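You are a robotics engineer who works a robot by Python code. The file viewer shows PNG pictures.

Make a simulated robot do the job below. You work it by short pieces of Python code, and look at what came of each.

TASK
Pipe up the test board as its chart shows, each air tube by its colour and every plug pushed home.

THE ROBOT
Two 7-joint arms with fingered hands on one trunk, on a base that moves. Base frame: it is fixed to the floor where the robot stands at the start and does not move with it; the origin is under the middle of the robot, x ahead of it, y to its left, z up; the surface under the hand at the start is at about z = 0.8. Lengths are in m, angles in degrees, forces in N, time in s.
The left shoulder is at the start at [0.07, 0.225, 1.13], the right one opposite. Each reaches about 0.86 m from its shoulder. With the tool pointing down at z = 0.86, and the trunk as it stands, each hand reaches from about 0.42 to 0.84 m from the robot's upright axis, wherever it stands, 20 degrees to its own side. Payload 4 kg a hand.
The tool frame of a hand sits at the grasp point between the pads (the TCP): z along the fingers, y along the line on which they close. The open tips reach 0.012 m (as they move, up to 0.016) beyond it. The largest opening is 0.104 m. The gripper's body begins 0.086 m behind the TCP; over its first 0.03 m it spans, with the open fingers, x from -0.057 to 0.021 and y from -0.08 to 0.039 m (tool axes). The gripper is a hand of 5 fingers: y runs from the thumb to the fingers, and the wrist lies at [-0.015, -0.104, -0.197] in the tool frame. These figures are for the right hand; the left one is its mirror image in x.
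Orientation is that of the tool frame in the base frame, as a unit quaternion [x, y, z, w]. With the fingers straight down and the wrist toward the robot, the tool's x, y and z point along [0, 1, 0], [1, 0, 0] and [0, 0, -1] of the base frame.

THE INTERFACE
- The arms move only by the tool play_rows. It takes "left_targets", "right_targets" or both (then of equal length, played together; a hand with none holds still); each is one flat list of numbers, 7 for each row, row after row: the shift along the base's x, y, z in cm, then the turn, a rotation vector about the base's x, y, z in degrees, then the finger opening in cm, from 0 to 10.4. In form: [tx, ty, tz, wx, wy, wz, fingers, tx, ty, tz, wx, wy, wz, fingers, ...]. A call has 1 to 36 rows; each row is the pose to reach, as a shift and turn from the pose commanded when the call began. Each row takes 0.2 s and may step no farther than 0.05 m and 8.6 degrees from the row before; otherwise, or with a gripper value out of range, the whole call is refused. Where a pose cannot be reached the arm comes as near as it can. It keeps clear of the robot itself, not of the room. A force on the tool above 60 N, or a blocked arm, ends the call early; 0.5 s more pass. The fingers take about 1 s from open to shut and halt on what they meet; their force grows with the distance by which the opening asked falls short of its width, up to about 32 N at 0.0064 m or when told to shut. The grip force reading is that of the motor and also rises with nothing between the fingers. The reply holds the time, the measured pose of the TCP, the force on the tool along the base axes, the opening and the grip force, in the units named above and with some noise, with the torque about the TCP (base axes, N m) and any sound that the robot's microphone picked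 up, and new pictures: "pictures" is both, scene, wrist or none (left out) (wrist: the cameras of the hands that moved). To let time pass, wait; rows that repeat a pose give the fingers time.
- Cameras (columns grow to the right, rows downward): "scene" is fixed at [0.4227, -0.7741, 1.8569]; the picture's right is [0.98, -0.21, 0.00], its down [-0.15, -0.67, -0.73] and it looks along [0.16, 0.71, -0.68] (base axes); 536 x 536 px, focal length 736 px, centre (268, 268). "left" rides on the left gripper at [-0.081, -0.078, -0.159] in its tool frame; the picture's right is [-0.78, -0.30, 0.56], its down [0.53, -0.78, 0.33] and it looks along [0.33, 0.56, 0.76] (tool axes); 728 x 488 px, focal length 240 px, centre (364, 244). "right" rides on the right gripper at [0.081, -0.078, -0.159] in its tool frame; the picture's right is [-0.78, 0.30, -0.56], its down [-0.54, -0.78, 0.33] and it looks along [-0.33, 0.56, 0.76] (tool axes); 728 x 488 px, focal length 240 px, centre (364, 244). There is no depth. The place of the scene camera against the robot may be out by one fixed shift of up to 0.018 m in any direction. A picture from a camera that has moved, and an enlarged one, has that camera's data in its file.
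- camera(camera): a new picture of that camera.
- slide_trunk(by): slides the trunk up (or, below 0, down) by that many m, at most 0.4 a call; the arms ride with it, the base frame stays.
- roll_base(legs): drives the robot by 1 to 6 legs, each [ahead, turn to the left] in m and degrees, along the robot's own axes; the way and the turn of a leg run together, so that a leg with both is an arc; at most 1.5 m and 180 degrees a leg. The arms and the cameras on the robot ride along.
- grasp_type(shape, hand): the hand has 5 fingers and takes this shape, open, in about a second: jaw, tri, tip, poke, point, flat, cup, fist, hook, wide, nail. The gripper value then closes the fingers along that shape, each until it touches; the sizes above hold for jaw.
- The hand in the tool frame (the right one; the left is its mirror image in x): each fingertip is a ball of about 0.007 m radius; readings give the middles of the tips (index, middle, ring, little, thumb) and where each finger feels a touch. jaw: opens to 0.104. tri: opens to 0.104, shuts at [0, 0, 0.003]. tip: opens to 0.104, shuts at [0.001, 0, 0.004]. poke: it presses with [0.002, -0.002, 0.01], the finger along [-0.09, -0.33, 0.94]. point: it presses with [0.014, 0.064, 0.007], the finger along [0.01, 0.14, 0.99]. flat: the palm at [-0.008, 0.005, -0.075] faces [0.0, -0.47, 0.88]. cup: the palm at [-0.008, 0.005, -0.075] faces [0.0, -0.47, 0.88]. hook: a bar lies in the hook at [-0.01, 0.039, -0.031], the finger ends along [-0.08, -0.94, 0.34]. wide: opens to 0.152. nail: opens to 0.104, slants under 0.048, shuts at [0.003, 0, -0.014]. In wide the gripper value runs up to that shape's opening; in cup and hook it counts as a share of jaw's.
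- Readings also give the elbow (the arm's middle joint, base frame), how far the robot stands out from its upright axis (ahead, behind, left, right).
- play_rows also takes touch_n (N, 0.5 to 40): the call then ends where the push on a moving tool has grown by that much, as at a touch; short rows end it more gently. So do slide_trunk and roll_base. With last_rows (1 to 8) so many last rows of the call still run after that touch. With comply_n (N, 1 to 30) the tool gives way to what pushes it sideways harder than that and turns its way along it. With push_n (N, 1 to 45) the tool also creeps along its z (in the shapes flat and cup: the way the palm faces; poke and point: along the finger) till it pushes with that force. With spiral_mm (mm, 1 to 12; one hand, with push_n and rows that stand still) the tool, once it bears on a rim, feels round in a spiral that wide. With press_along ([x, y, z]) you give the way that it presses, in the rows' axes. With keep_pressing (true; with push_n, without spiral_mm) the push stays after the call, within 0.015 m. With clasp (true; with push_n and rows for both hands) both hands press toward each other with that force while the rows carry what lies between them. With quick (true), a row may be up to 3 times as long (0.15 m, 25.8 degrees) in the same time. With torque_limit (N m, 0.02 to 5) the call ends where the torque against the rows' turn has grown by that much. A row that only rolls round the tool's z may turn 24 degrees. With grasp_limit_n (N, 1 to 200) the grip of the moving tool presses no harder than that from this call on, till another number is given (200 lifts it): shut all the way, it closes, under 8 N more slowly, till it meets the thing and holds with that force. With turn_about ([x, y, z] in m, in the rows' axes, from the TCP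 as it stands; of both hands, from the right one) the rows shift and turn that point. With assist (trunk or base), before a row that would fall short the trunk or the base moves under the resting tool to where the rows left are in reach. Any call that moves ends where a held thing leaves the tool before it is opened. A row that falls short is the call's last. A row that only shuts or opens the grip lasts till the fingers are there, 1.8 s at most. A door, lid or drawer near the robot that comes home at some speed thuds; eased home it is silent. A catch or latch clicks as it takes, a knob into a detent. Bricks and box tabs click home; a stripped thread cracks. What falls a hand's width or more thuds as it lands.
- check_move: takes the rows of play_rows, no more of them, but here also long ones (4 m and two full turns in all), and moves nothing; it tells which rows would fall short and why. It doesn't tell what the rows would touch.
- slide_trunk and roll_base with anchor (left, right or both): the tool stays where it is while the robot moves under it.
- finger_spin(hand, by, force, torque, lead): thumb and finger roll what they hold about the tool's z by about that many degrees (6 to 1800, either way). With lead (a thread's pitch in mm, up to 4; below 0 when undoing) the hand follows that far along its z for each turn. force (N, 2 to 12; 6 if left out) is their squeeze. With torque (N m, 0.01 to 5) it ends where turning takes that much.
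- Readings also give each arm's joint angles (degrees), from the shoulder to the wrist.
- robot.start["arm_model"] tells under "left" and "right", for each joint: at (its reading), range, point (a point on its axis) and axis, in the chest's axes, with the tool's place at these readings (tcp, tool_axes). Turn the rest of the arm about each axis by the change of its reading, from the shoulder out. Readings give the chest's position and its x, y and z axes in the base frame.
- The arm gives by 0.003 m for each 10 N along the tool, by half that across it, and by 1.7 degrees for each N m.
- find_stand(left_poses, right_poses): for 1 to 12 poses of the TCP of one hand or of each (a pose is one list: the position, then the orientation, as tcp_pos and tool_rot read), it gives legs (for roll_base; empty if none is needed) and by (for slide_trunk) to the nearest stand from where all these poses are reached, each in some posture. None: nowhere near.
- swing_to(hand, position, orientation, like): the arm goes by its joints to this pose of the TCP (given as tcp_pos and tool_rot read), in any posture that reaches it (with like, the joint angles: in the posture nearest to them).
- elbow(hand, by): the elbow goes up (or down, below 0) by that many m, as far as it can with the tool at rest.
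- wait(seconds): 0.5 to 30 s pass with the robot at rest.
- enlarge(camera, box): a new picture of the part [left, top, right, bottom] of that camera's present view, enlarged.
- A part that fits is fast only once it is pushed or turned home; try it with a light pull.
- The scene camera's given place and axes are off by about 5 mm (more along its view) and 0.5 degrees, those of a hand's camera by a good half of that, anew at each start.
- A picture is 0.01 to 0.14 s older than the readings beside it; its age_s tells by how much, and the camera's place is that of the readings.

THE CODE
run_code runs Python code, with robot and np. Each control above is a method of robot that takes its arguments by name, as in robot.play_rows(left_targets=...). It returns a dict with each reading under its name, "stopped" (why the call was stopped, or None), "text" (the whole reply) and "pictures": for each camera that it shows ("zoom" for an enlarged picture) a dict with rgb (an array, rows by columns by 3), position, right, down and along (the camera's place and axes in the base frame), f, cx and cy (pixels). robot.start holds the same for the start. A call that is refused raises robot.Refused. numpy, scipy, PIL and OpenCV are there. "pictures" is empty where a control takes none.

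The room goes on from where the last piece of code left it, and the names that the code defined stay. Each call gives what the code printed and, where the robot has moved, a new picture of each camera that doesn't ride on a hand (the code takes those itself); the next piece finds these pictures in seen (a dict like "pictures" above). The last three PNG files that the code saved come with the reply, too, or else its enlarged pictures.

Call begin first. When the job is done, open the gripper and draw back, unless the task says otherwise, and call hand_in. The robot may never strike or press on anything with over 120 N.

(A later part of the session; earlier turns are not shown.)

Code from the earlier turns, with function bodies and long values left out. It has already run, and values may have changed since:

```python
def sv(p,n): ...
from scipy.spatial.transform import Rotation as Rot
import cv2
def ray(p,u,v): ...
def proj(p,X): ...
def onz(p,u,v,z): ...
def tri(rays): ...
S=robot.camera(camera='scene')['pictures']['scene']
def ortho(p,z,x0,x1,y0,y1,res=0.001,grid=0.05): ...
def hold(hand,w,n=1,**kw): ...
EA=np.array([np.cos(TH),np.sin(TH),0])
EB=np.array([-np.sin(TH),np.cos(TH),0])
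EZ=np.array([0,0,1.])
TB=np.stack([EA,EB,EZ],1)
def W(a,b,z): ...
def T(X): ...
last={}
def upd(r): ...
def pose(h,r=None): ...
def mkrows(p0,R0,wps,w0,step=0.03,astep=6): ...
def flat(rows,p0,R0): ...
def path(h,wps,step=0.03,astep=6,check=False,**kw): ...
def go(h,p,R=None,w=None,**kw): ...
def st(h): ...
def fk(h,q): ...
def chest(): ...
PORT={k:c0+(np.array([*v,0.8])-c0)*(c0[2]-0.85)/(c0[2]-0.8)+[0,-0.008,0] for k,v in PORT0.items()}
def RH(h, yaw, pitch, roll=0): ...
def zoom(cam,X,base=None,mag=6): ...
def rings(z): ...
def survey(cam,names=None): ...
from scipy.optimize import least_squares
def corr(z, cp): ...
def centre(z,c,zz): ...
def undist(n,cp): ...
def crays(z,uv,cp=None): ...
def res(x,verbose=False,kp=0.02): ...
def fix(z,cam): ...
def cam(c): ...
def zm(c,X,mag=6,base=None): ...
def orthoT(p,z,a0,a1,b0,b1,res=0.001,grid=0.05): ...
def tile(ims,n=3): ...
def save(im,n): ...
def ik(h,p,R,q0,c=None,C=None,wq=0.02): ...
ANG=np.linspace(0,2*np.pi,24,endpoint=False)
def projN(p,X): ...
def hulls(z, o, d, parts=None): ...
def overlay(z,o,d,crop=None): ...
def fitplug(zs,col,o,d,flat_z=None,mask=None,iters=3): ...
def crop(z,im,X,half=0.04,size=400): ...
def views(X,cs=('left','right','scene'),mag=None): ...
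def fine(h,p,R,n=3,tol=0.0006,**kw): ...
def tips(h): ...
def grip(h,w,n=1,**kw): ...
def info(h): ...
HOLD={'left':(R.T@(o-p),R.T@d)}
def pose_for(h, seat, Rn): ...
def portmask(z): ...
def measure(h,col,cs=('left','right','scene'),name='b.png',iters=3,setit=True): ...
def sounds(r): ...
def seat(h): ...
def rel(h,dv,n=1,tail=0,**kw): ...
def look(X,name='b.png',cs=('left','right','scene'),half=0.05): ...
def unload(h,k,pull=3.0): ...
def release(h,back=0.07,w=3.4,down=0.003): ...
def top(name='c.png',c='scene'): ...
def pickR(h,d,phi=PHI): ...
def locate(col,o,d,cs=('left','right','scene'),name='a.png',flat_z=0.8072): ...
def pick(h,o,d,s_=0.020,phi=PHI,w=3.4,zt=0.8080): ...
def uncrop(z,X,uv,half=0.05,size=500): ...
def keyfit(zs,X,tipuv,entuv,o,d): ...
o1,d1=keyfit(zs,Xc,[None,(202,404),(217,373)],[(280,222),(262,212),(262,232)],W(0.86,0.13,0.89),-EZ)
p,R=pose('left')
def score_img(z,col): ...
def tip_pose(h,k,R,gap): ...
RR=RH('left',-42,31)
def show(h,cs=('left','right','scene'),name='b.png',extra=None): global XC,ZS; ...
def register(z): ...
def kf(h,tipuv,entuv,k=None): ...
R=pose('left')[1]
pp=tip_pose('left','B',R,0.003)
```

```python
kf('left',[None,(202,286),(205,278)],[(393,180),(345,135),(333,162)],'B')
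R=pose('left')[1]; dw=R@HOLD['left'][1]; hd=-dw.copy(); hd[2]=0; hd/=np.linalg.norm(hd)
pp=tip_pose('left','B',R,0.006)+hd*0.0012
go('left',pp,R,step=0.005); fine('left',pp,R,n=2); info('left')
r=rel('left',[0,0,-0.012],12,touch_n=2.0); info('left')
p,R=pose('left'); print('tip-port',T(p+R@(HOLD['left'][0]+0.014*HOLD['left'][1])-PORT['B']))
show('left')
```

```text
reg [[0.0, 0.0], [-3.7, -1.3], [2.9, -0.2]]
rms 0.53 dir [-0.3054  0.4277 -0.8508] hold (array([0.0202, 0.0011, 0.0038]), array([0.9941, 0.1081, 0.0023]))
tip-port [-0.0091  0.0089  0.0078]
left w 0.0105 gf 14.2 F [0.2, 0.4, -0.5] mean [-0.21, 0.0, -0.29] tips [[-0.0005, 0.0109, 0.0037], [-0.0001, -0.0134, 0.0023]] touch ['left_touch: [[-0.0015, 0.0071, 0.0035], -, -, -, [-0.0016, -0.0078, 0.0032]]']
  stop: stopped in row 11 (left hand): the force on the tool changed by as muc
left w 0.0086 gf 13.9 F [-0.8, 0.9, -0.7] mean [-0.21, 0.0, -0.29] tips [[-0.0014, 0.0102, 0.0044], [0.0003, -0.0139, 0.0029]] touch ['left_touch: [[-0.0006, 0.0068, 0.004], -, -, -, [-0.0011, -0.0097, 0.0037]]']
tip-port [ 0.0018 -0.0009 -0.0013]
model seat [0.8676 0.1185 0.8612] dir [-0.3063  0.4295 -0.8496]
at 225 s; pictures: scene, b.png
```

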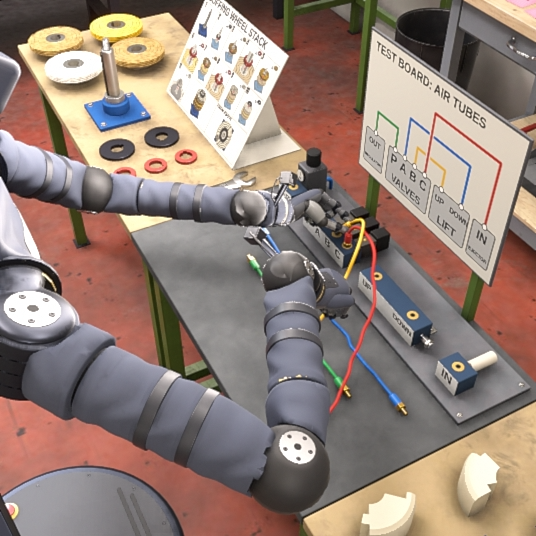

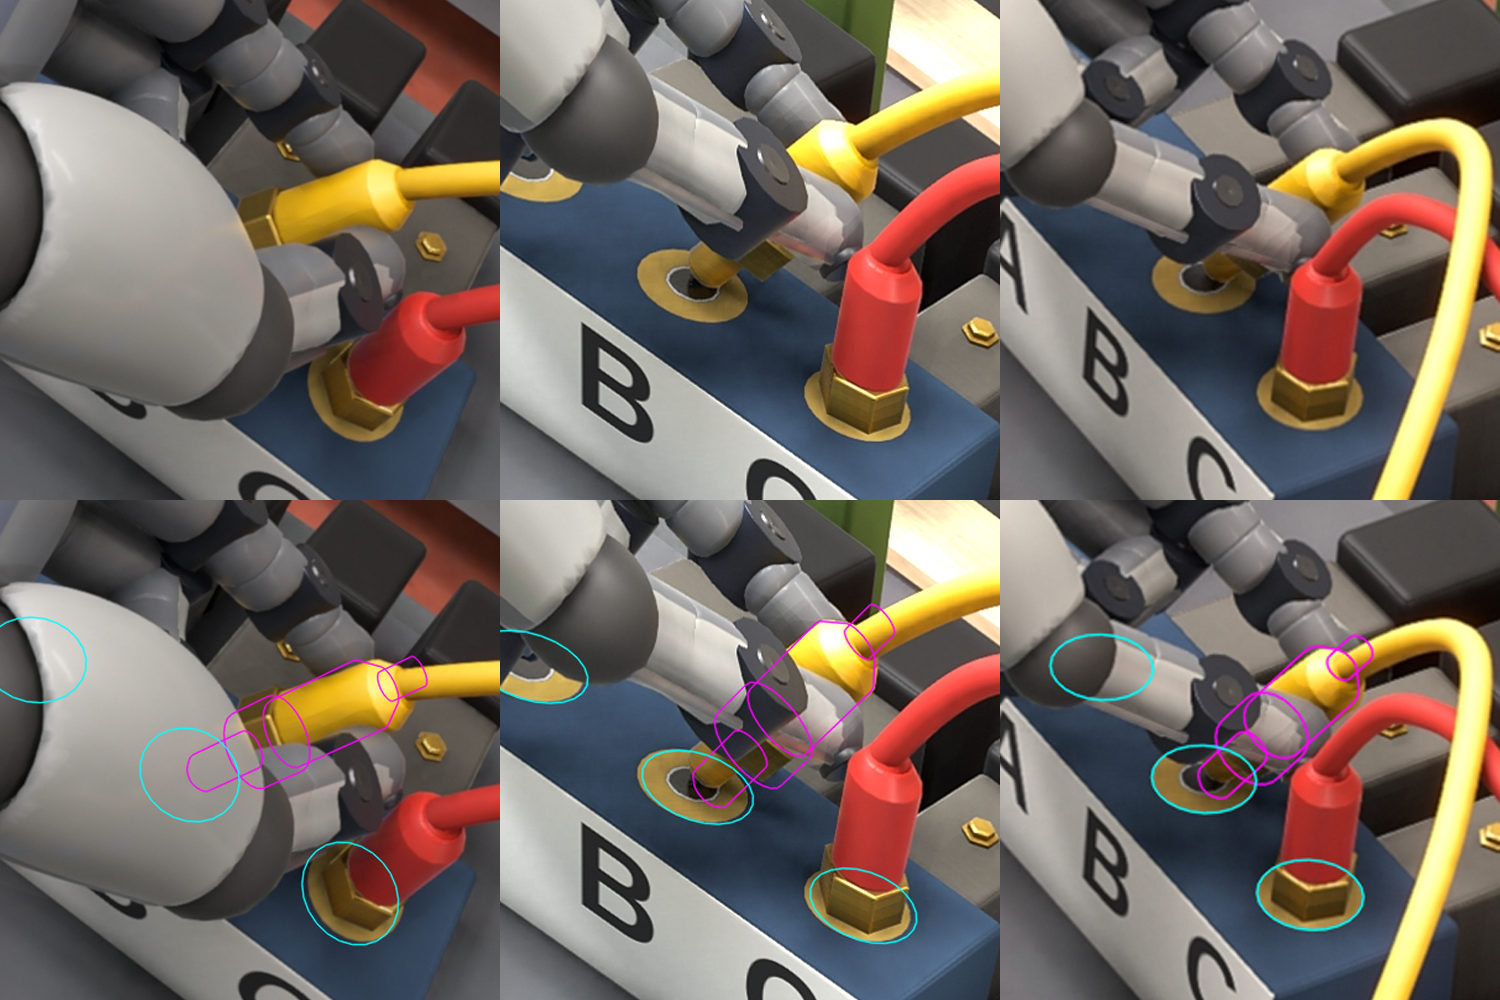

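```python
kf('left',[None,(208,268),(217,268)],[(405,183),(360,143),(345,166)],'B')
p,R=pose('left'); dw=R@HOLD['left'][1]; tp=p+R@(HOLD['left'][0]+0.014*HOLD['left'][1])
tgt=PORT['B']+[0,0,-0.0025]-hd*0.002
print(T(tgt-tp))
r=rel('left',tgt-tp,8,2,touch_n=2.5); info('left')
show('left')
```

```text
reg [[0.0, 0.0], [0.0, 0.0], [0.0, 0.0]]
rms 0.51 dir [-0.251   0.5009 -0.8283] hold (array([0.0183, 0.0025, 0.0029]), array([ 0.98  ,  0.1983, -0.014 ]))
tip-port [0.0032 0.0008 0.0015]
[-0.0043  0.0008 -0.004 ]
  stop: stopped in row 3 (left hand): the force on the tool changed by as much
left w 0.0083 gf 25.7 F [0.5, -0.3, 1.2] mean [-0.74, 1.1, -0.18] tips [[-0.0009, 0.0095, 0.0044], [-0.0004, -0.0127, 0.0027]] touch ['left_touch: [[-0.0005, 0.0071, 0.0037], -, -, -, [-0.0006, -0.0075, 0.0028]]']
model seat [0.8679 0.1183 0.8637] dir [-0.249   0.4992 -0.8299]
at 227 s; pictures: scene, b.png
```

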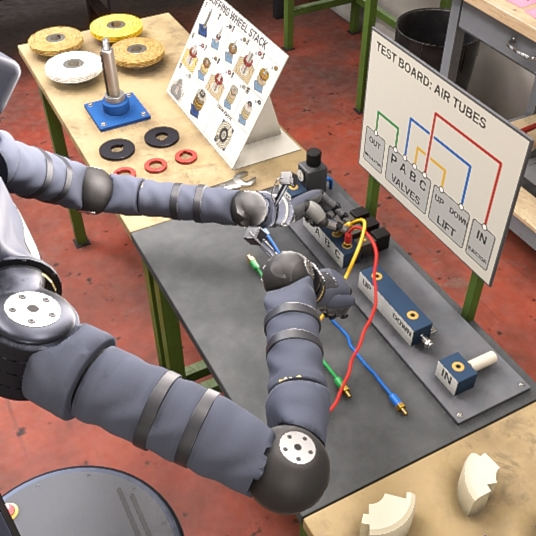

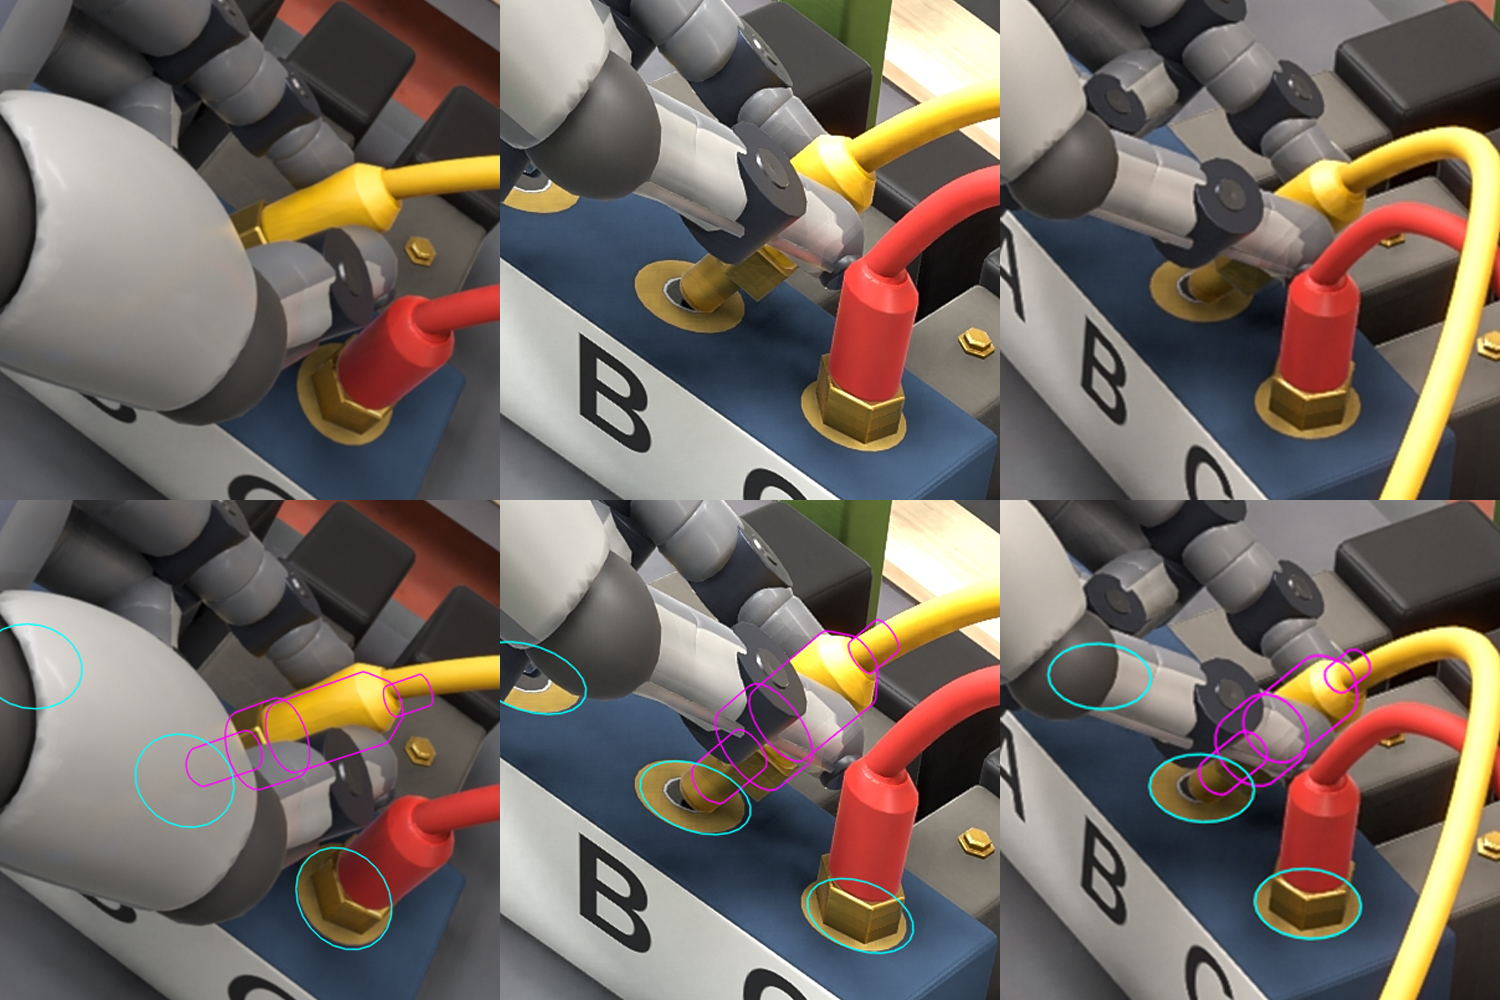

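```python
def pinch(h):
    p,R=pose(h); t=np.array(last[h+'_fingertips'])[[0,4]].mean(0); return p+R@np.array([0,-0.001,0.003])
def swing_up(h,k,push=3.0,dang=6,maxn=12):
    for i in range(maxn):
        v=pinch(h)-PORT[k]; L=np.linalg.norm(v); u=v/L; ang=np.degrees(np.arccos(u[2]))
        F=np.array(last[h+'_mean force']); fa=F@u
        print('  ang %.1f L %.4f'%(ang,L),'F',T(F),'axial %.1f'%fa,'gf',last[h+'_gripper_force'])
        if ang<1.5: break
        ax=np.cross(u,EZ); ax/=np.linalg.norm(ax)
        u2=Rot.from_rotvec(ax*np.radians(min(dang,ang))).apply(u)
        dL=np.clip((fa-push)*0.0005,-0.0015,0.0015)
        rel(h,(u2-u)*L+u2*dL,2,2)
u=pinch('left')-PORT['B']; u/=np.linalg.norm(u)
rel('left',-u*0.0025,2,2)
swing_up('left','B',maxn=3)
show('left')
```

```text
ang 35.4 L 0.0333 F [0.1072 0.7477 0.6   ] axial 0.2 gf 15.3
  ang 29.1 L 0.0307 F [1.2349 0.0108 1.21  ] axial 1.4 gf 31.8
  ang 25.5 L 0.0311 F [ 1.5155 -0.1783  2.44  ] axial 2.6 gf 31.9
model seat [0.863  0.1288 0.8636] dir [-0.248   0.4981 -0.8309]
at 232 s; pictures: scene, b.png
```

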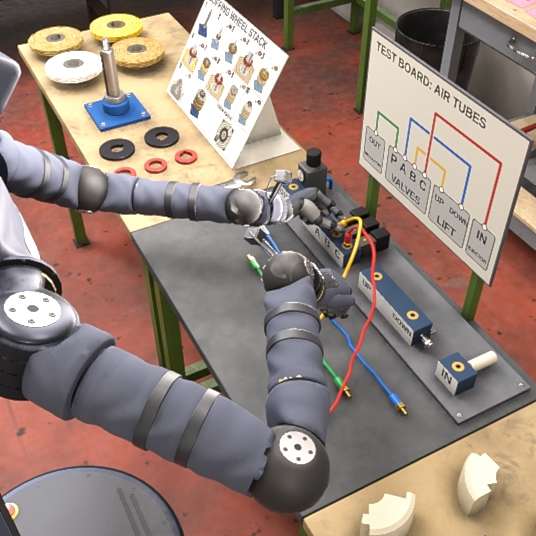

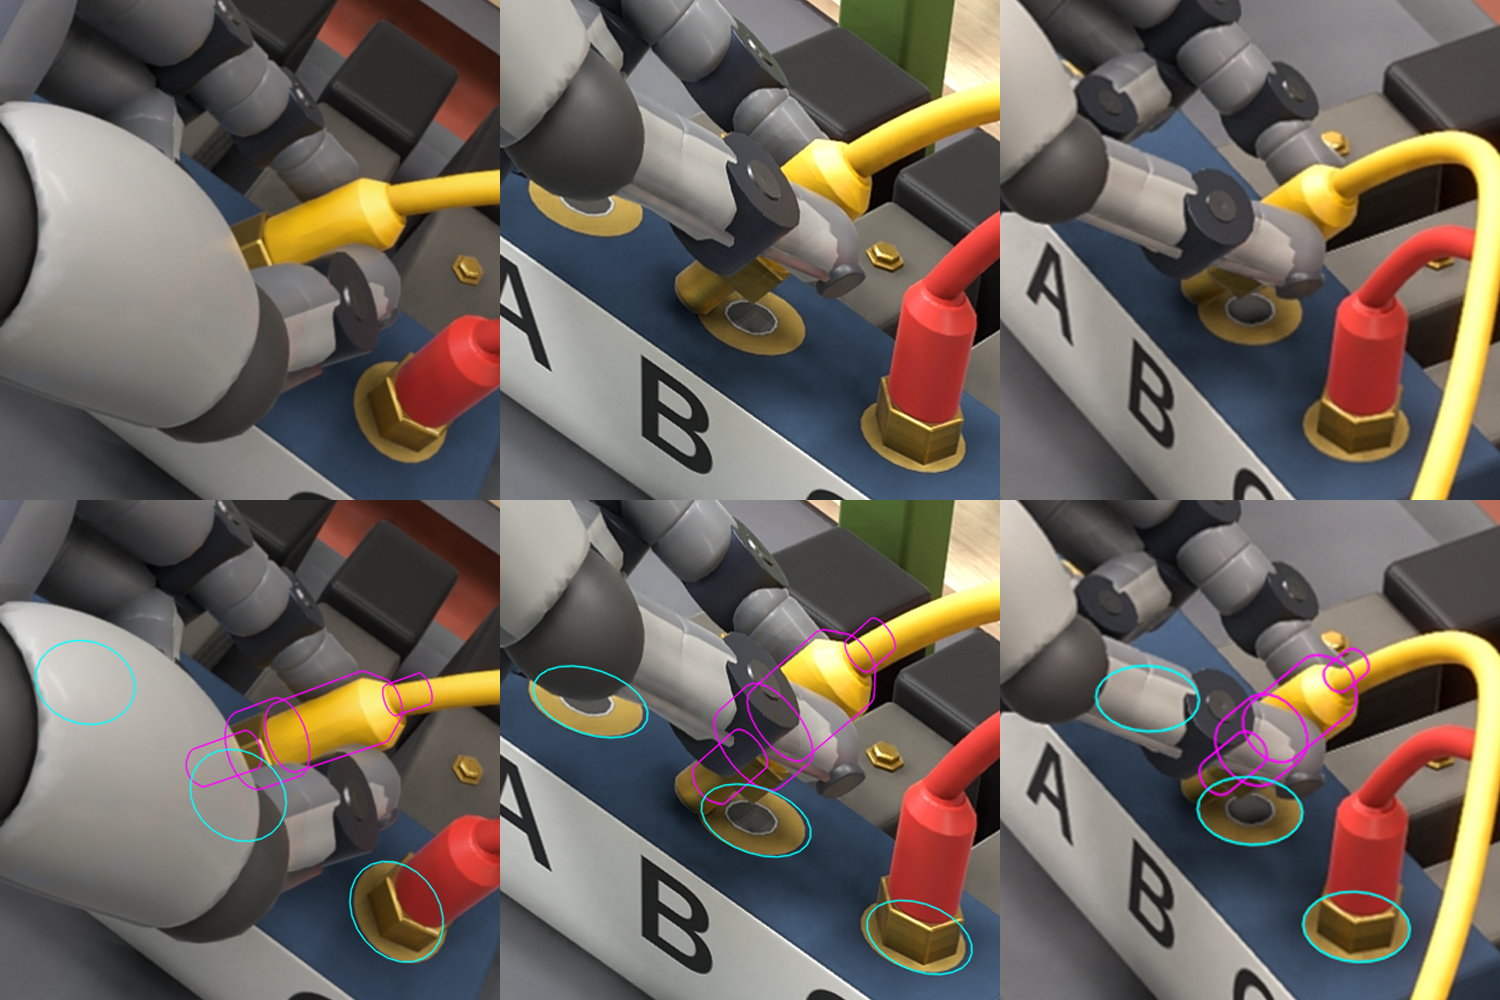

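```python
info('left'); st('left')
save(zm('right',pose('left')[0]-0.02*pose('left')[1][:,2],3),'a.png')
rel('left',[0,0,0.012],3,2); info('left')
show('left'); save(cam('right'),'c.png')
```

```text
left w 0.0096 gf 14.3 F [0.0, 0.1, -0.2] mean [-0.31, -0.24, 0.54] tips [[-0.0009, 0.0107, 0.0047], [-0.0004, -0.0138, 0.0026]] touch ['left_touch: [[-0.0009, 0.0063, 0.0038], -, -, -, [-0.0008, -0.0082, 0.0038]]']
left T [0.8664 0.1222 0.8807] q [39.9, 22.7, -51.3, 78.0, -9.3, -44.3, 130.2] F [0.0, 0.1, -0.2] w 0.0096 gf 14.3 elbow [0.4124 0.3412 0.979 ]
left w 0.0096 gf 14.5 F [0.5, -0.4, 1.1] mean [0.01, 0.16, -0.01] tips [[-0.0005, 0.0099, 0.0039], [0.0006, -0.0138, 0.0031]] touch ['left_touch: [[0.0002, 0.0072, 0.0043], -, -, -, [-0.0001, -0.0091, 0.0027]]']
model seat [0.8624 0.1287 0.8773] dir [-0.248   0.4981 -0.8309]
at 234 s; pictures: scene, a.png, b.png, c.png
```

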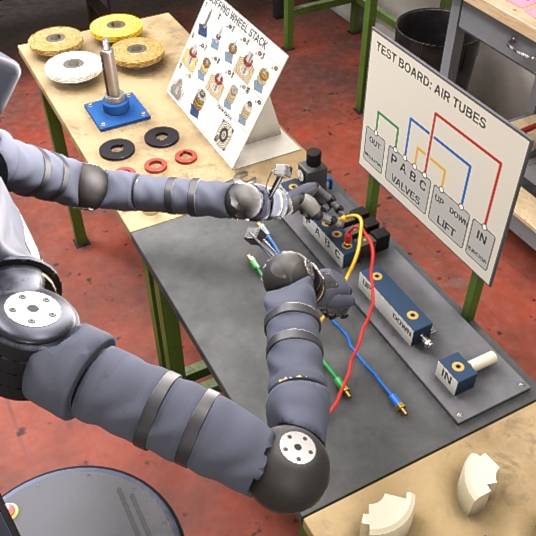

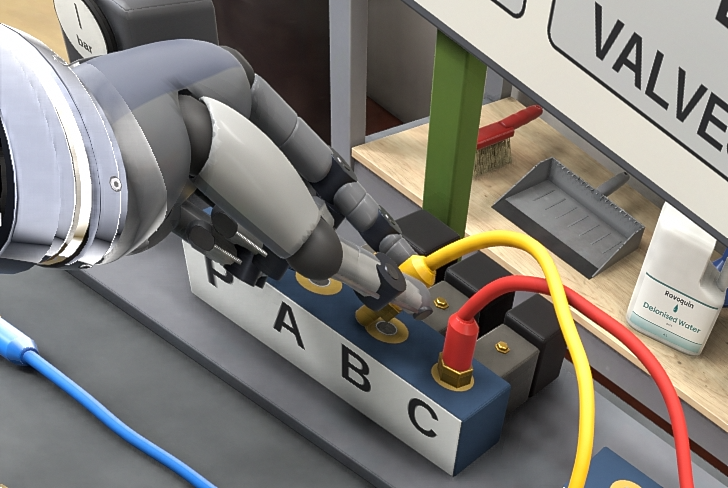

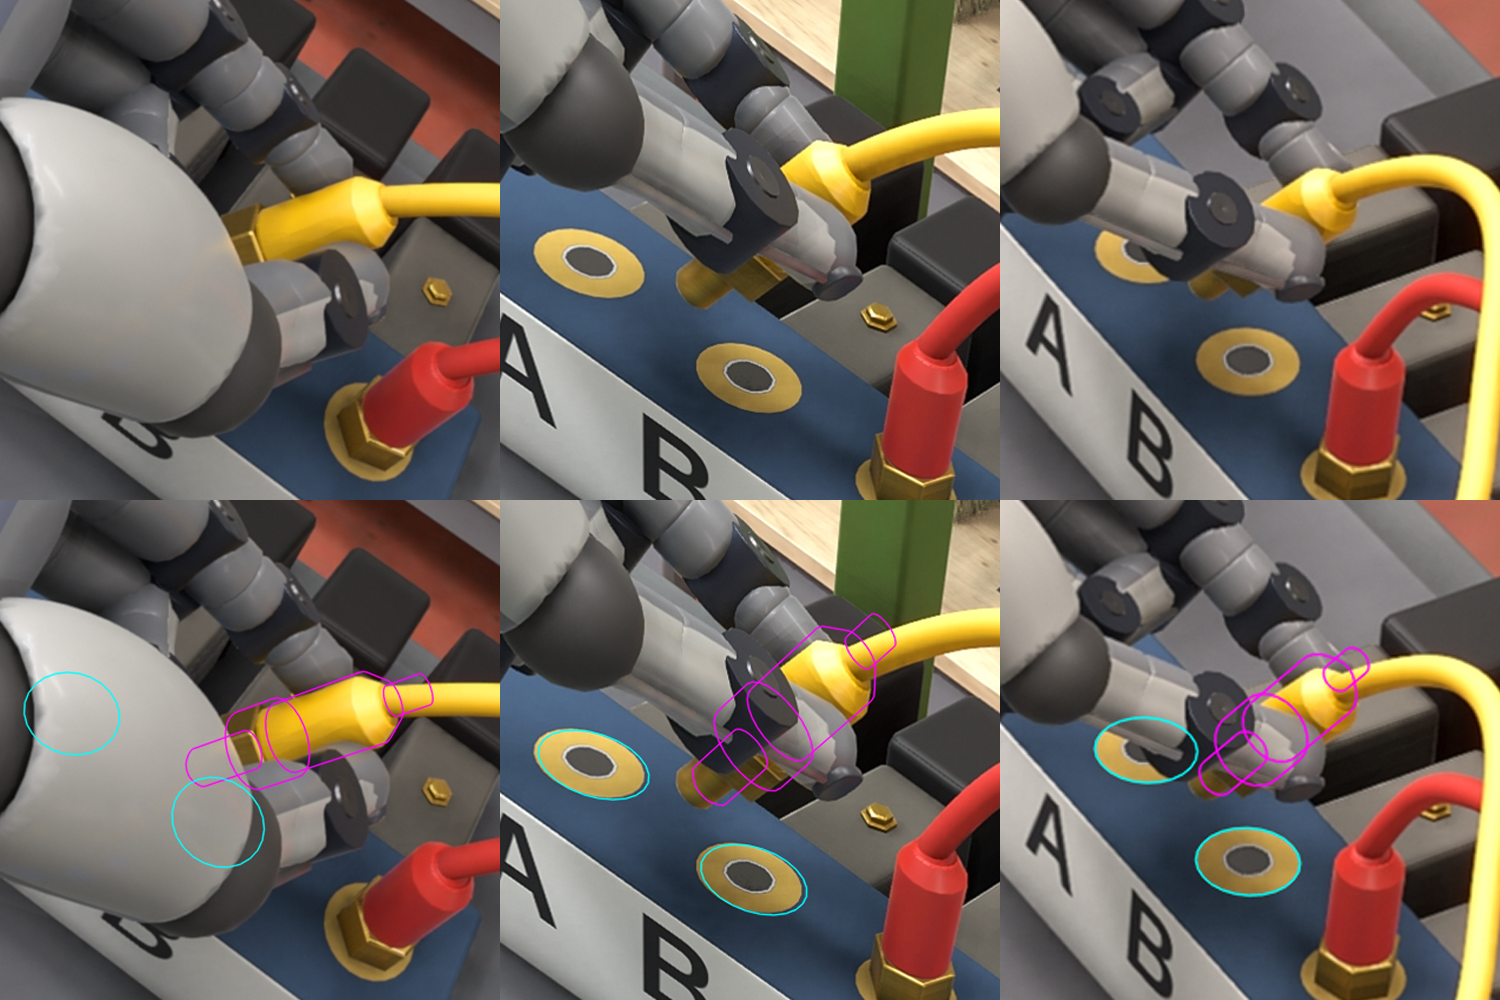

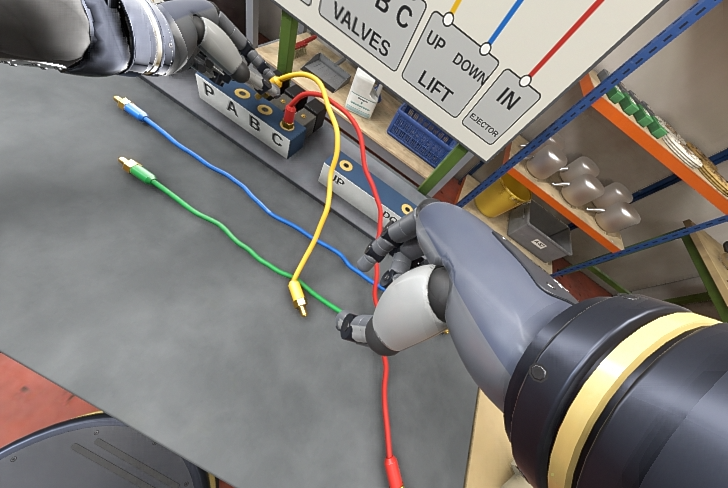

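```python
kf('left',[None,(195,288),(203,281)],[(397,198),(355,163),(345,183)])
go('right',W(0.64,-0.25,1.0),RH('right',95,70))
p,R=pose('left')
path('left',[(p+W(-0.02,0.01,0.025),R),(W(0.74,0.22,0.90),RH('left',-65,55)),(W(0.645,0.275,0.85),RH('left',-90,88))],step=0.012,astep=5)
info('left'); st('left'); show('left'); top()
```

```text
reg [[0.0, 0.0], [-3.8, -1.6], [0.7, -0.3]]
rms 0.43 dir [-0.3144  0.5195 -0.7945] hold (array([0.02  , 0.0024, 0.0024]), array([ 0.9815,  0.1701, -0.0875]))
off by 0.0023544584846781503 0.47768420895573915
off by 0.0033113909663263314 0.37834038524722857
left w 0.0097 gf 14.3 F [-0.7, 0.0, -0.4] mean [-0.29, -0.07, -0.49] tips [[-0.0012, 0.0101, 0.0038], [0.0013, -0.014, 0.0023]] touch ['left_touch: [[0.0, 0.0062, 0.0045], -, -, -, [0.0001, -0.0098, 0.0029]]']
left T [0.6441 0.2742 0.8469] q [51.2, 63.7, -74.2, 114.7, 34.6, -57.2, 63.1] F [-0.7, 0.0, -0.4] w 0.0097 gf 14.3 elbow [0.3322 0.5127 1.1091]
model seat [0.6466 0.2941 0.844 ] dir [0.1709 0.9835 0.0594]
at 242 s; pictures: scene, b.png, c.png
```

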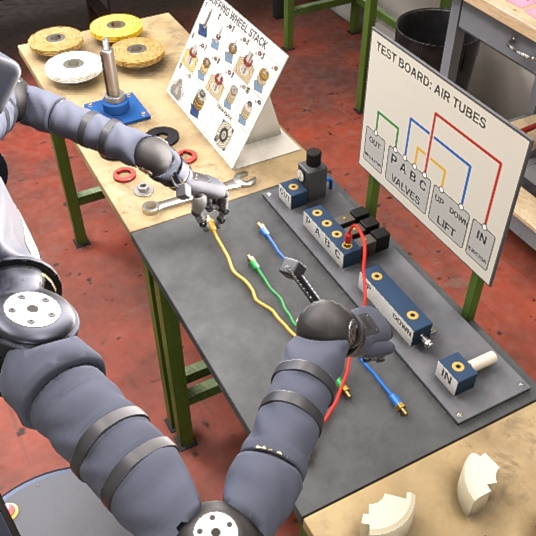

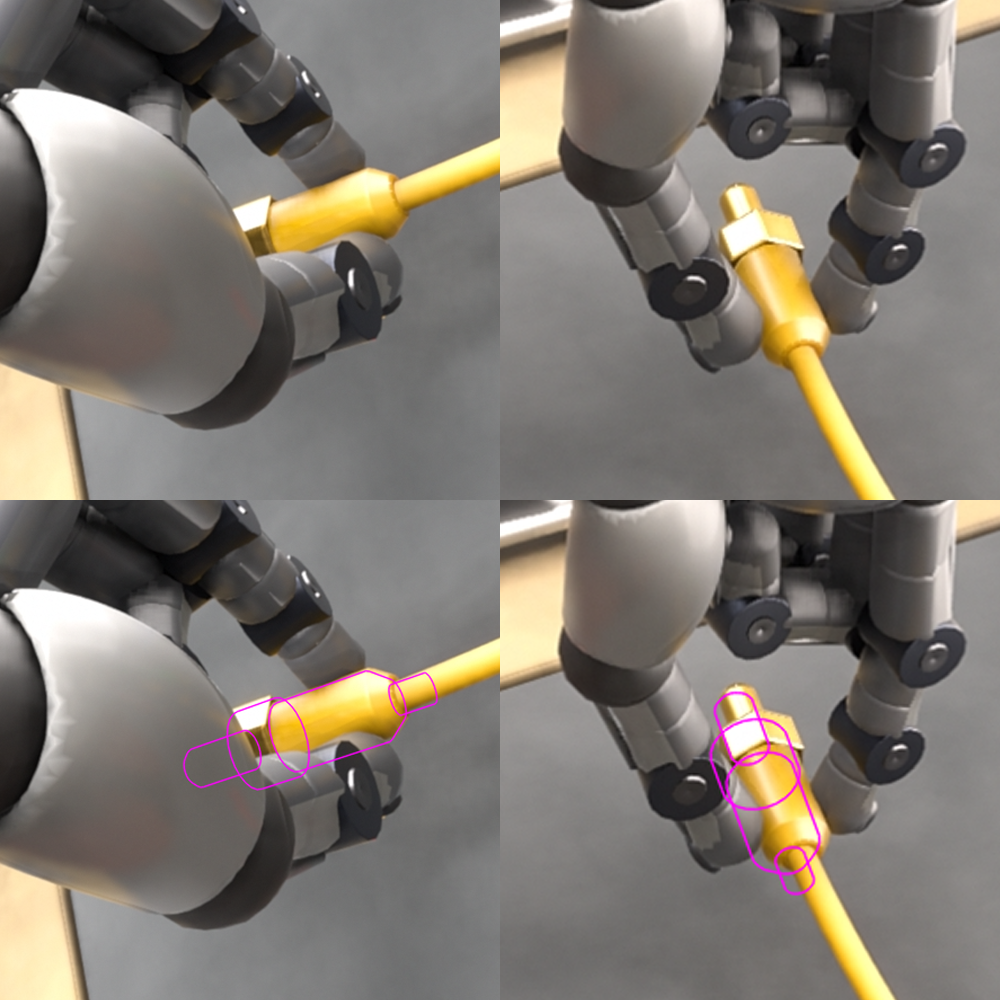

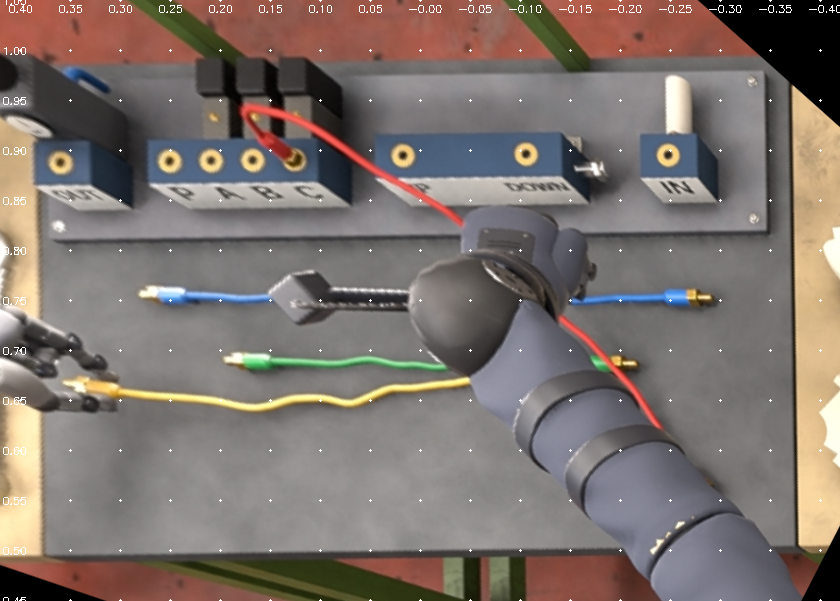

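```python
go('left',W(0.645,0.270,0.822),RH('left',-97,92),step=0.01)
r=rel('left',[0,0,-0.016],12,touch_n=2.0); st('left')
grip('left',3.2,3); rel('left',[0,0,0.07],5,1)
upd(robot.grasp_type(shape='tri',hand='left')); upd(robot.grasp_type(shape='tri',hand='right')); WID={'left':10.2,'right':10.2}
grip('left',2.6,2); grip('right',1.2,2)
go('right',W(0.70,-0.20,0.98),RH('right',-20,20,-35)); st('right')
upd(robot.wait(seconds=0.5))
def toolview(z,h,y=0.0,res=0.00025):
    p,R=pose(h); xs=np.arange(0.07,-0.07,-res); zs_=np.arange(-0.16,0.03,res)
    X,Z=np.meshgrid(xs,zs_,indexing='ij'); P=np.stack([X,np.full_like(X,y),Z],-1)@R.T+p
    uv=projN(z,P)-0.5
    im=cv2.remap(z['rgb'],uv[...,0].astype(np.float32),uv[...,1].astype(np.float32),cv2.INTER_LINEAR).copy()
    for gx in np.arange(-0.06,0.07,0.01):
        i=int((0.07-gx)/res); cv2.putText(im,'%d'%round(gx*1000),(2,i+4),0,0.35,(0,255,0))
        for gz in np.arange(-0.15,0.03,0.01):
            j=int((gz+0.16)/res); cv2.circle(im,(j,i),1,(0,255,0),-1)
            if abs(gx-0.06)<1e-6: cv2.putText(im,'%d'%round(gz*1000),(j-10,12),0,0.35,(0,255,0))
    return im
p,R=pose('right'); z=zm('scene',p-R[:,2]*0.06,4); v=p-z['position']; print(R.T@v/np.linalg.norm(v))
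save(toolview(z,'right',0.015),'a.png'); print(last['right_fingertips'])
```

```text
off by 0.00211562414120409 0.26015590825924234
  stop: stopped in row 10 (left hand): the force on the tool changed by as muc
left T [0.6452 0.2703 0.8133] q [49.0, 61.1, -76.4, 110.6, 30.9, -52.7, 57.2] F [-0.1, 0.6, 1.0] w 0.0098 gf 18.1 elbow [0.3372 0.5071 1.0949]
off by 0.05463691970100096 66.7739904041209
right T [ 0.6592 -0.2339  0.9932] q [14.4, 52.9, -20.9, 134.0, -164.1, 69.8, -102.9] F [0.8, 0.2, -0.9] w 0.0129 gf 0.1 elbow [ 0.2818 -0.4817  1.0135]
[ 0.251  -0.0937  0.9634]
[[0.0088, 0.0134, 0.0035], [-0.0093, 0.0132, 0.0045], [-0.0252, -0.0064, -0.0558], [-0.0366, -0.0076, -0.0618], [0.0006, -0.0145, 0.0029]]
at 258 s; pictures: scene, a.png
```

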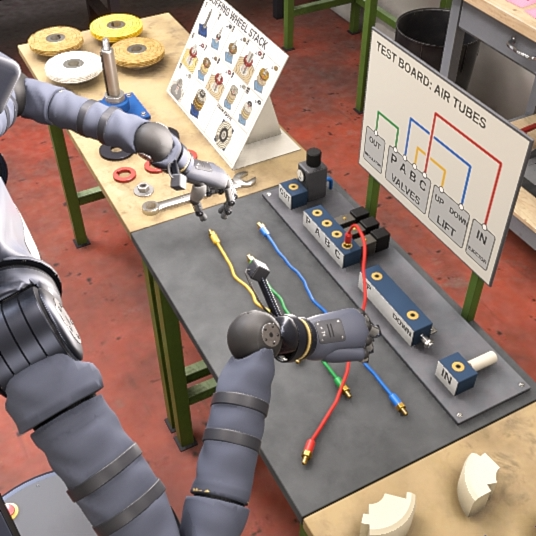

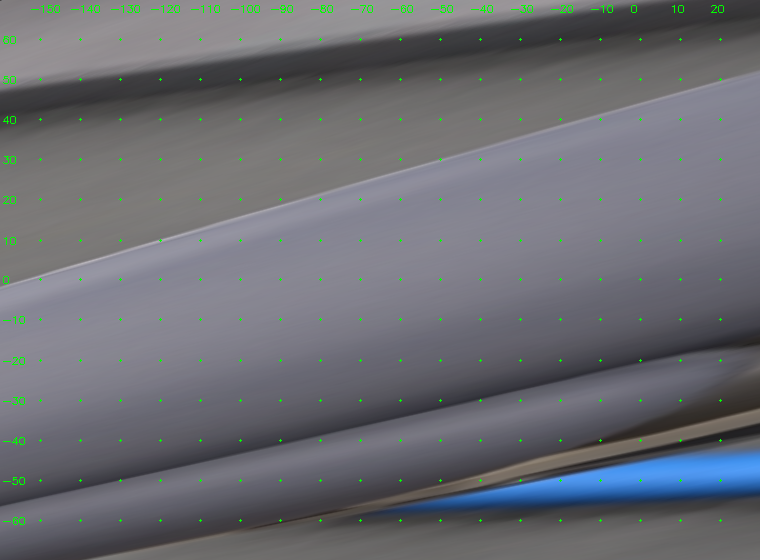

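```python
def gochk(h,p,R,w=None,**kw):
    t=path(h,[(p,R,w)],check=True)
    if not t.startswith('every row'): print('CHECK:',t[:600]); return None
    return go(h,p,R,w,**kw)
gochk('right',W(0.64,-0.28,1.02),RH('right',90,65)); st('right')
X=W(0.68,0.16,0.98); y=X-S['position']; y/=np.linalg.norm(y); zz=W(0.8,-0.5,-0.05); zz-=y*(zz@y); zz/=np.linalg.norm(zz)
RL=np.stack([np.cross(y,zz),y,zz],1)
go('left',W(0.66,0.24,0.98)); gochk('left',X,RL,1.2); st('left')
upd(robot.wait(seconds=0.5))
p,R=pose('left'); z=zm('scene',p-R[:,2]*0.06,4); v=p-z['position']; print(R.T@v/np.linalg.norm(v))
save(toolview(z,'left',0.01),'a.png'); print(last['left_fingertips']); ZP=z
z2=zm('right',p-R[:,2]*0.04,4); save(z2,'b.png')
```

```text
off by 0.00251991152519865 0.3548309644007106
right T [ 0.6417 -0.2808  1.0217] q [25.8, 68.9, -16.4, 117.9, -105.8, 64.8, -137.2] F [0.1, -0.1, 0.0] w 0.0129 gf 0.1 elbow [ 0.2839 -0.5269  1.1071]
off by 0.0038414495407618587 0.37137756052744764
off by 0.0035830953126472194 0.21335156868133195
left T [0.6825 0.1621 0.9785] q [9.0, 26.7, -30.2, 128.5, -13.1, -71.9, 162.8] F [-0.3, 0.8, -0.5] w 0.0108 gf 0.0 elbow [0.2645 0.3675 0.9172]
[0.0003 1.     0.0014]
[[-0.0093, 0.0129, 0.0037], [0.0088, 0.0129, 0.0037], [0.0247, -0.007, -0.0547], [0.0369, -0.008, -0.0626], [-0.0008, -0.0143, 0.0033]]
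Traceback (most recent call last):
  File "code42", line 13, in <module>
    z2=zm('right',p-R[:,2]*0.04,4); save(z2,'b.png')
                                    ~~~~^^^^^^^^^^^^
  File "code15", line 39, in save
    def save(im,n): Image.fromarray(im['rgb'] if isinstance(im,dict) else im).save(n)
                    ~~~~~~~~~~~~~~~^^^^^^^^^^^^^^^^^^^^^^^^^^^^^^^^^^^^^^^^^^
AttributeError: 'NoneType' object has no attribute '__array_interface__'
at 266 s; pictures: scene, a.png
```

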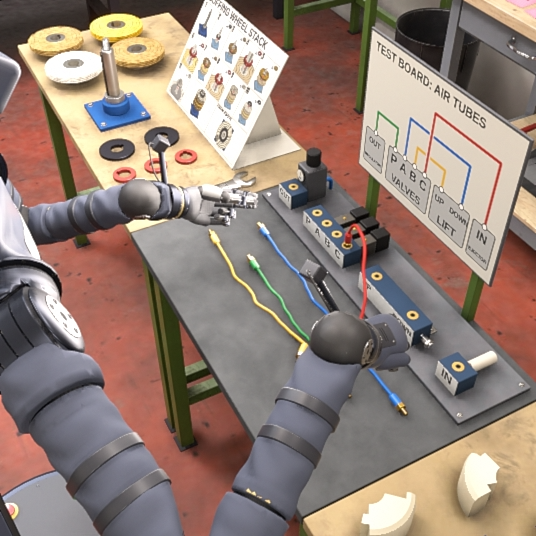

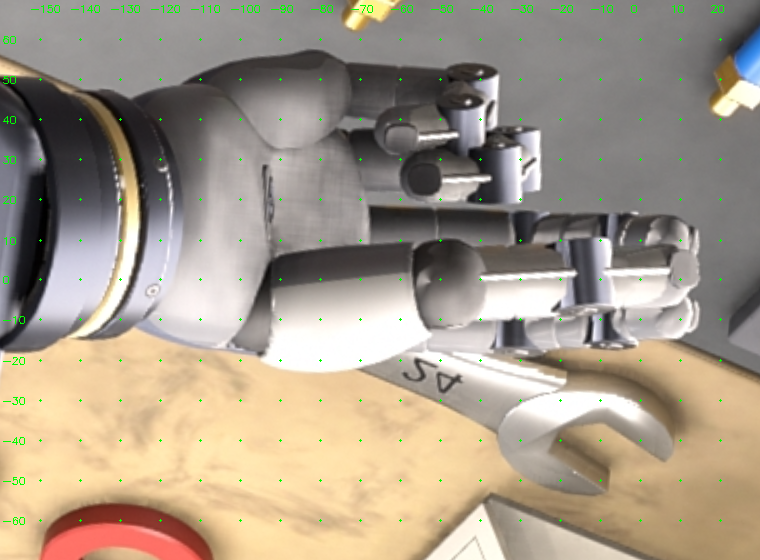

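```python
def pickR(h,d,phi=15,roll=4):
    t=T(d); yaw=np.degrees(np.arctan2(-t[1],-t[0])); R=RH(h,yaw,180-phi)
    for sg in (1,-1):
        R2=Rot.from_rotvec(np.array(d)/np.linalg.norm(d)*np.radians(roll)*sg).as_matrix()@R
        if R2[2,1]>=R[2,1]: return R2
top('c.png')
R=pickR('left',EB); print(TB.T@R)
gochk('left',W(0.645,0.265,0.89),R,2.8); st('left')
gochk('right',W(0.66,-0.22,0.98),RH('right',105,65)); st('right')
o,d=locate('yellow',W(0.647,0.29,0.8072),EB)
```

```text
[[-0.0674  0.9976  0.0181]
 [ 0.2588  0.      0.9659]
 [ 0.9636  0.0698 -0.2582]]
CHECK: left hand would fall short: row 4, 5, 6, 7, 8, 9, 10, 11, 12, 13, 14, 15 (row 4: the arm would meet the robot's body; short by 0.003 m and 4.0 degrees; another posture of the arm reaches the last pose; with assist the robot looks for a place from which the rows are in reach)
left fingertips at the last pose, as now bent (base frame): [[0.567, 0.428, 0.882], [0.565, 0.432, 0.899], [0.557, 0.375, 0.928], [0.556, 0.371, 0.941], [0.54, 0.422, 0.889]]
left T [0.6826 0.1621 0.9782] q [9.0, 26.7, -30.3, 128.5, -13.1, -71.8, 162.8] F [-0.8, 0.4, 0.3] w 0.0108 gf 0.0 elbow [0.2645 0.3675 0.9172]
off by 0.002671153983044253 0.34659939528514827
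right T [ 0.6579 -0.2184  0.9796] q [32.5, 56.5, -26.1, 111.2, -106.0, 66.0, -152.1] F [0.0, 0.1, -0.9] w 0.0129 gf 0.0 elbow [ 0.3293 -0.4912  1.0571]
lying seat [0.6494 0.2908 0.8072] dir [0.061  0.9981 0.    ] score 1216
at 268 s; pictures: scene, c.png, a.png
```

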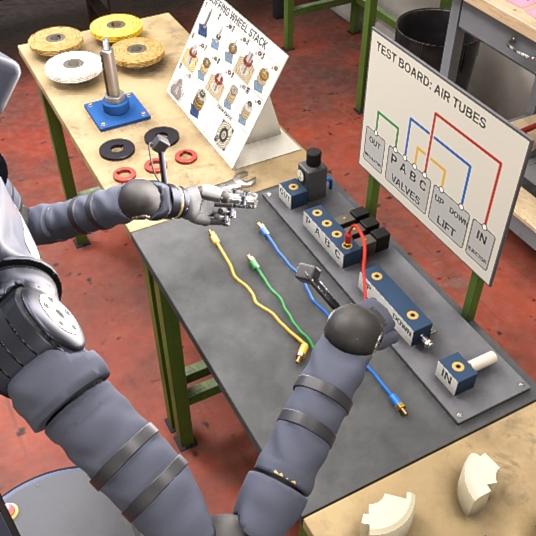

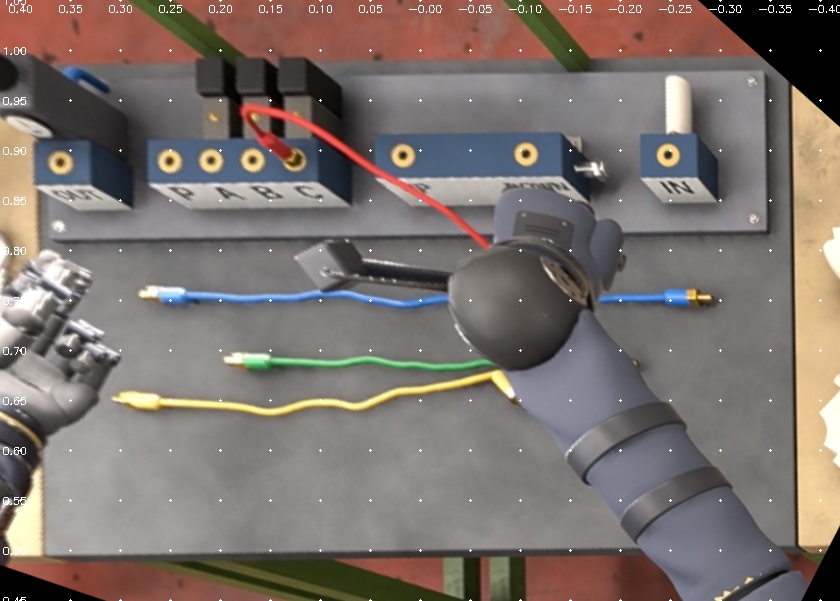

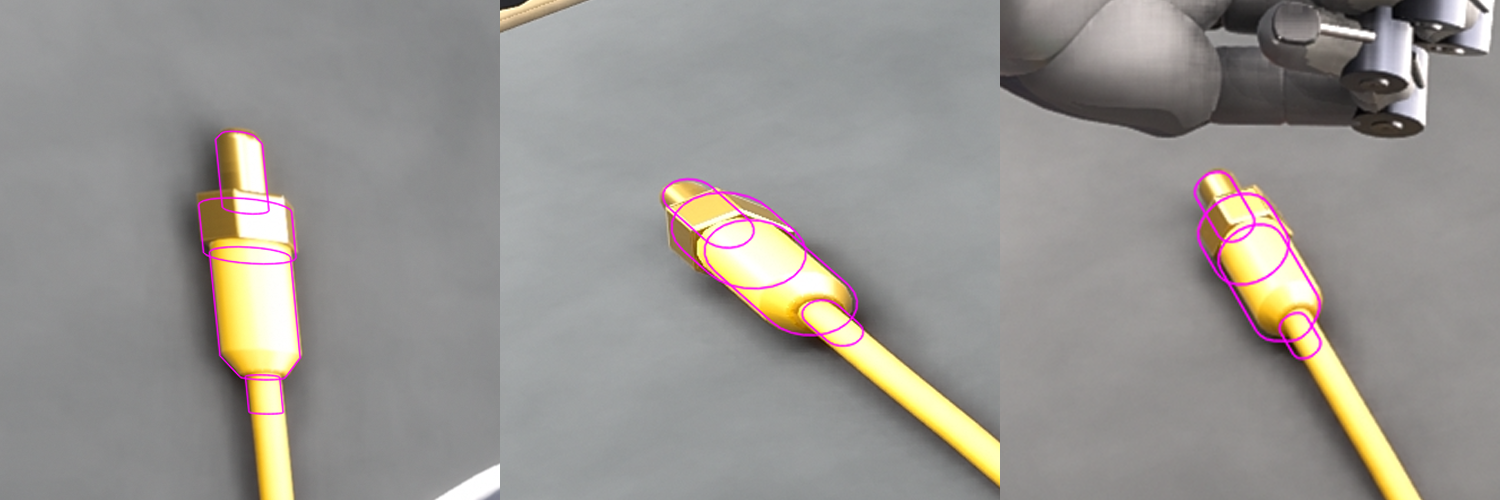

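```python
R=pickR('left',d)
wps=[(W(0.74,0.20,0.98),RH('left',-45,40),2.8),(W(0.70,0.25,0.95),RH('left',-80,75)),(o-d*0.02+[0,0,0.07],R)]
t=path('left',wps,check=True); print(t)
if t.startswith('every'): path('left',wps); st('left')
print(path('left',[(W(0.70,0.22,0.90),RH('left',-75,65)),(W(0.78,0.17,0.92),RH('left',-45,30)),(PORT['B']+[0,0,0.05],RH('left',-20,15)),(PORT['B']+[0,0,0.02],RH('left',-20,15))],check=True))
q,e,el=ik('left',PORT['B']+[0,0,0.02],RH('left',-20,15),np.array([41,25,-52,81,-7,-47,130.])); print(q,e,el)
```

```text
left hand would fall short: row 18 (row 18: the arm would meet the robot's body; short by 0.004 m and 106.0 degrees; another posture of the arm reaches the last pose; with assist the robot looks for a place from which the rows are in reach)
left fingertips at the last pose, as now bent (base frame): [[0.569, 0.434, 0.869], [0.567, 0.438, 0.886], [0.555, 0.382, 0.915], [0.554, 0.378, 0.929], [0.542, 0.43, 0.876]]
every row is in reach
left fingertips at the last pose, as now bent (base frame): [[0.807, 0.357, 0.878], [0.803, 0.357, 0.861], [0.74, 0.342, 0.861], [0.73, 0.342, 0.851], [0.802, 0.33, 0.87]]
[ 35.8062  12.965  -53.9357  69.7765 -43.4489 -58.6901 169.5029] 0.01825129120998924 [0.4043 0.2872 0.9504]
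at 268 s; pictures: scene
```

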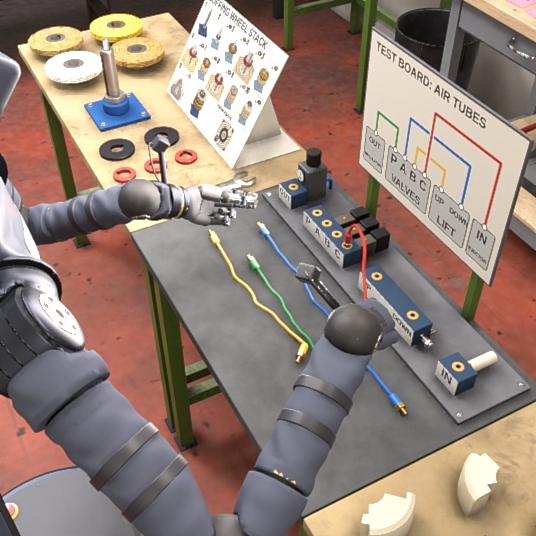

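```python
def pickR(h,d,phi=15,roll=4):
    t=T(d); yaw=np.degrees(np.arctan2(-t[1],-t[0])); R=RH(h,yaw,90+phi)
    for sg in (1,-1):
        R2=Rot.from_rotvec(np.array(d)/np.linalg.norm(d)*np.radians(roll)*sg).as_matrix()@R
        if R2[2,1]>=R[2,1]: return R2
def pathchk(h,wps,**kw):
    t=path(h,wps,check=True)
    if not t.startswith('every row'): print('CHECK:',t[:500]); return None
    return path(h,wps,**kw)
R=pickR('left',d); print(TB.T@R)
pathchk('left',[(W(0.74,0.20,0.98),RH('left',-45,40),2.8),(W(0.70,0.25,0.95),RH('left',-80,75)),(o-d*0.02+[0,0,0.06],R)]); st('left')
print(last['left_fingertips']); print(tips('left')[[0,1,4]])
```

```text
[[ 0.0409  0.9957  0.083 ]
 [ 0.9652 -0.0608  0.2542]
 [ 0.2582  0.0698 -0.9636]]
off by 0.0022062854991955136 0.41351100622406933
left T [0.6466 0.2693 0.8667] q [40.3, 55.2, -61.0, 119.6, 18.5, -77.0, 53.3] F [-0.4, -0.1, -2.0] w 0.0269 gf 0.1 elbow [0.3388 0.4893 1.0552]
[[-0.0095, 0.0217, 0.0039], [0.0085, 0.0208, 0.0043], [0.0247, -0.007, -0.0547], [0.0369, -0.008, -0.0626], [0.0017, -0.0221, 0.003]]
[[0.6682 0.2598 0.8622]
 [0.6681 0.2773 0.8663]
 [0.625  0.2731 0.8626]]
at 273 s; pictures: scene
```

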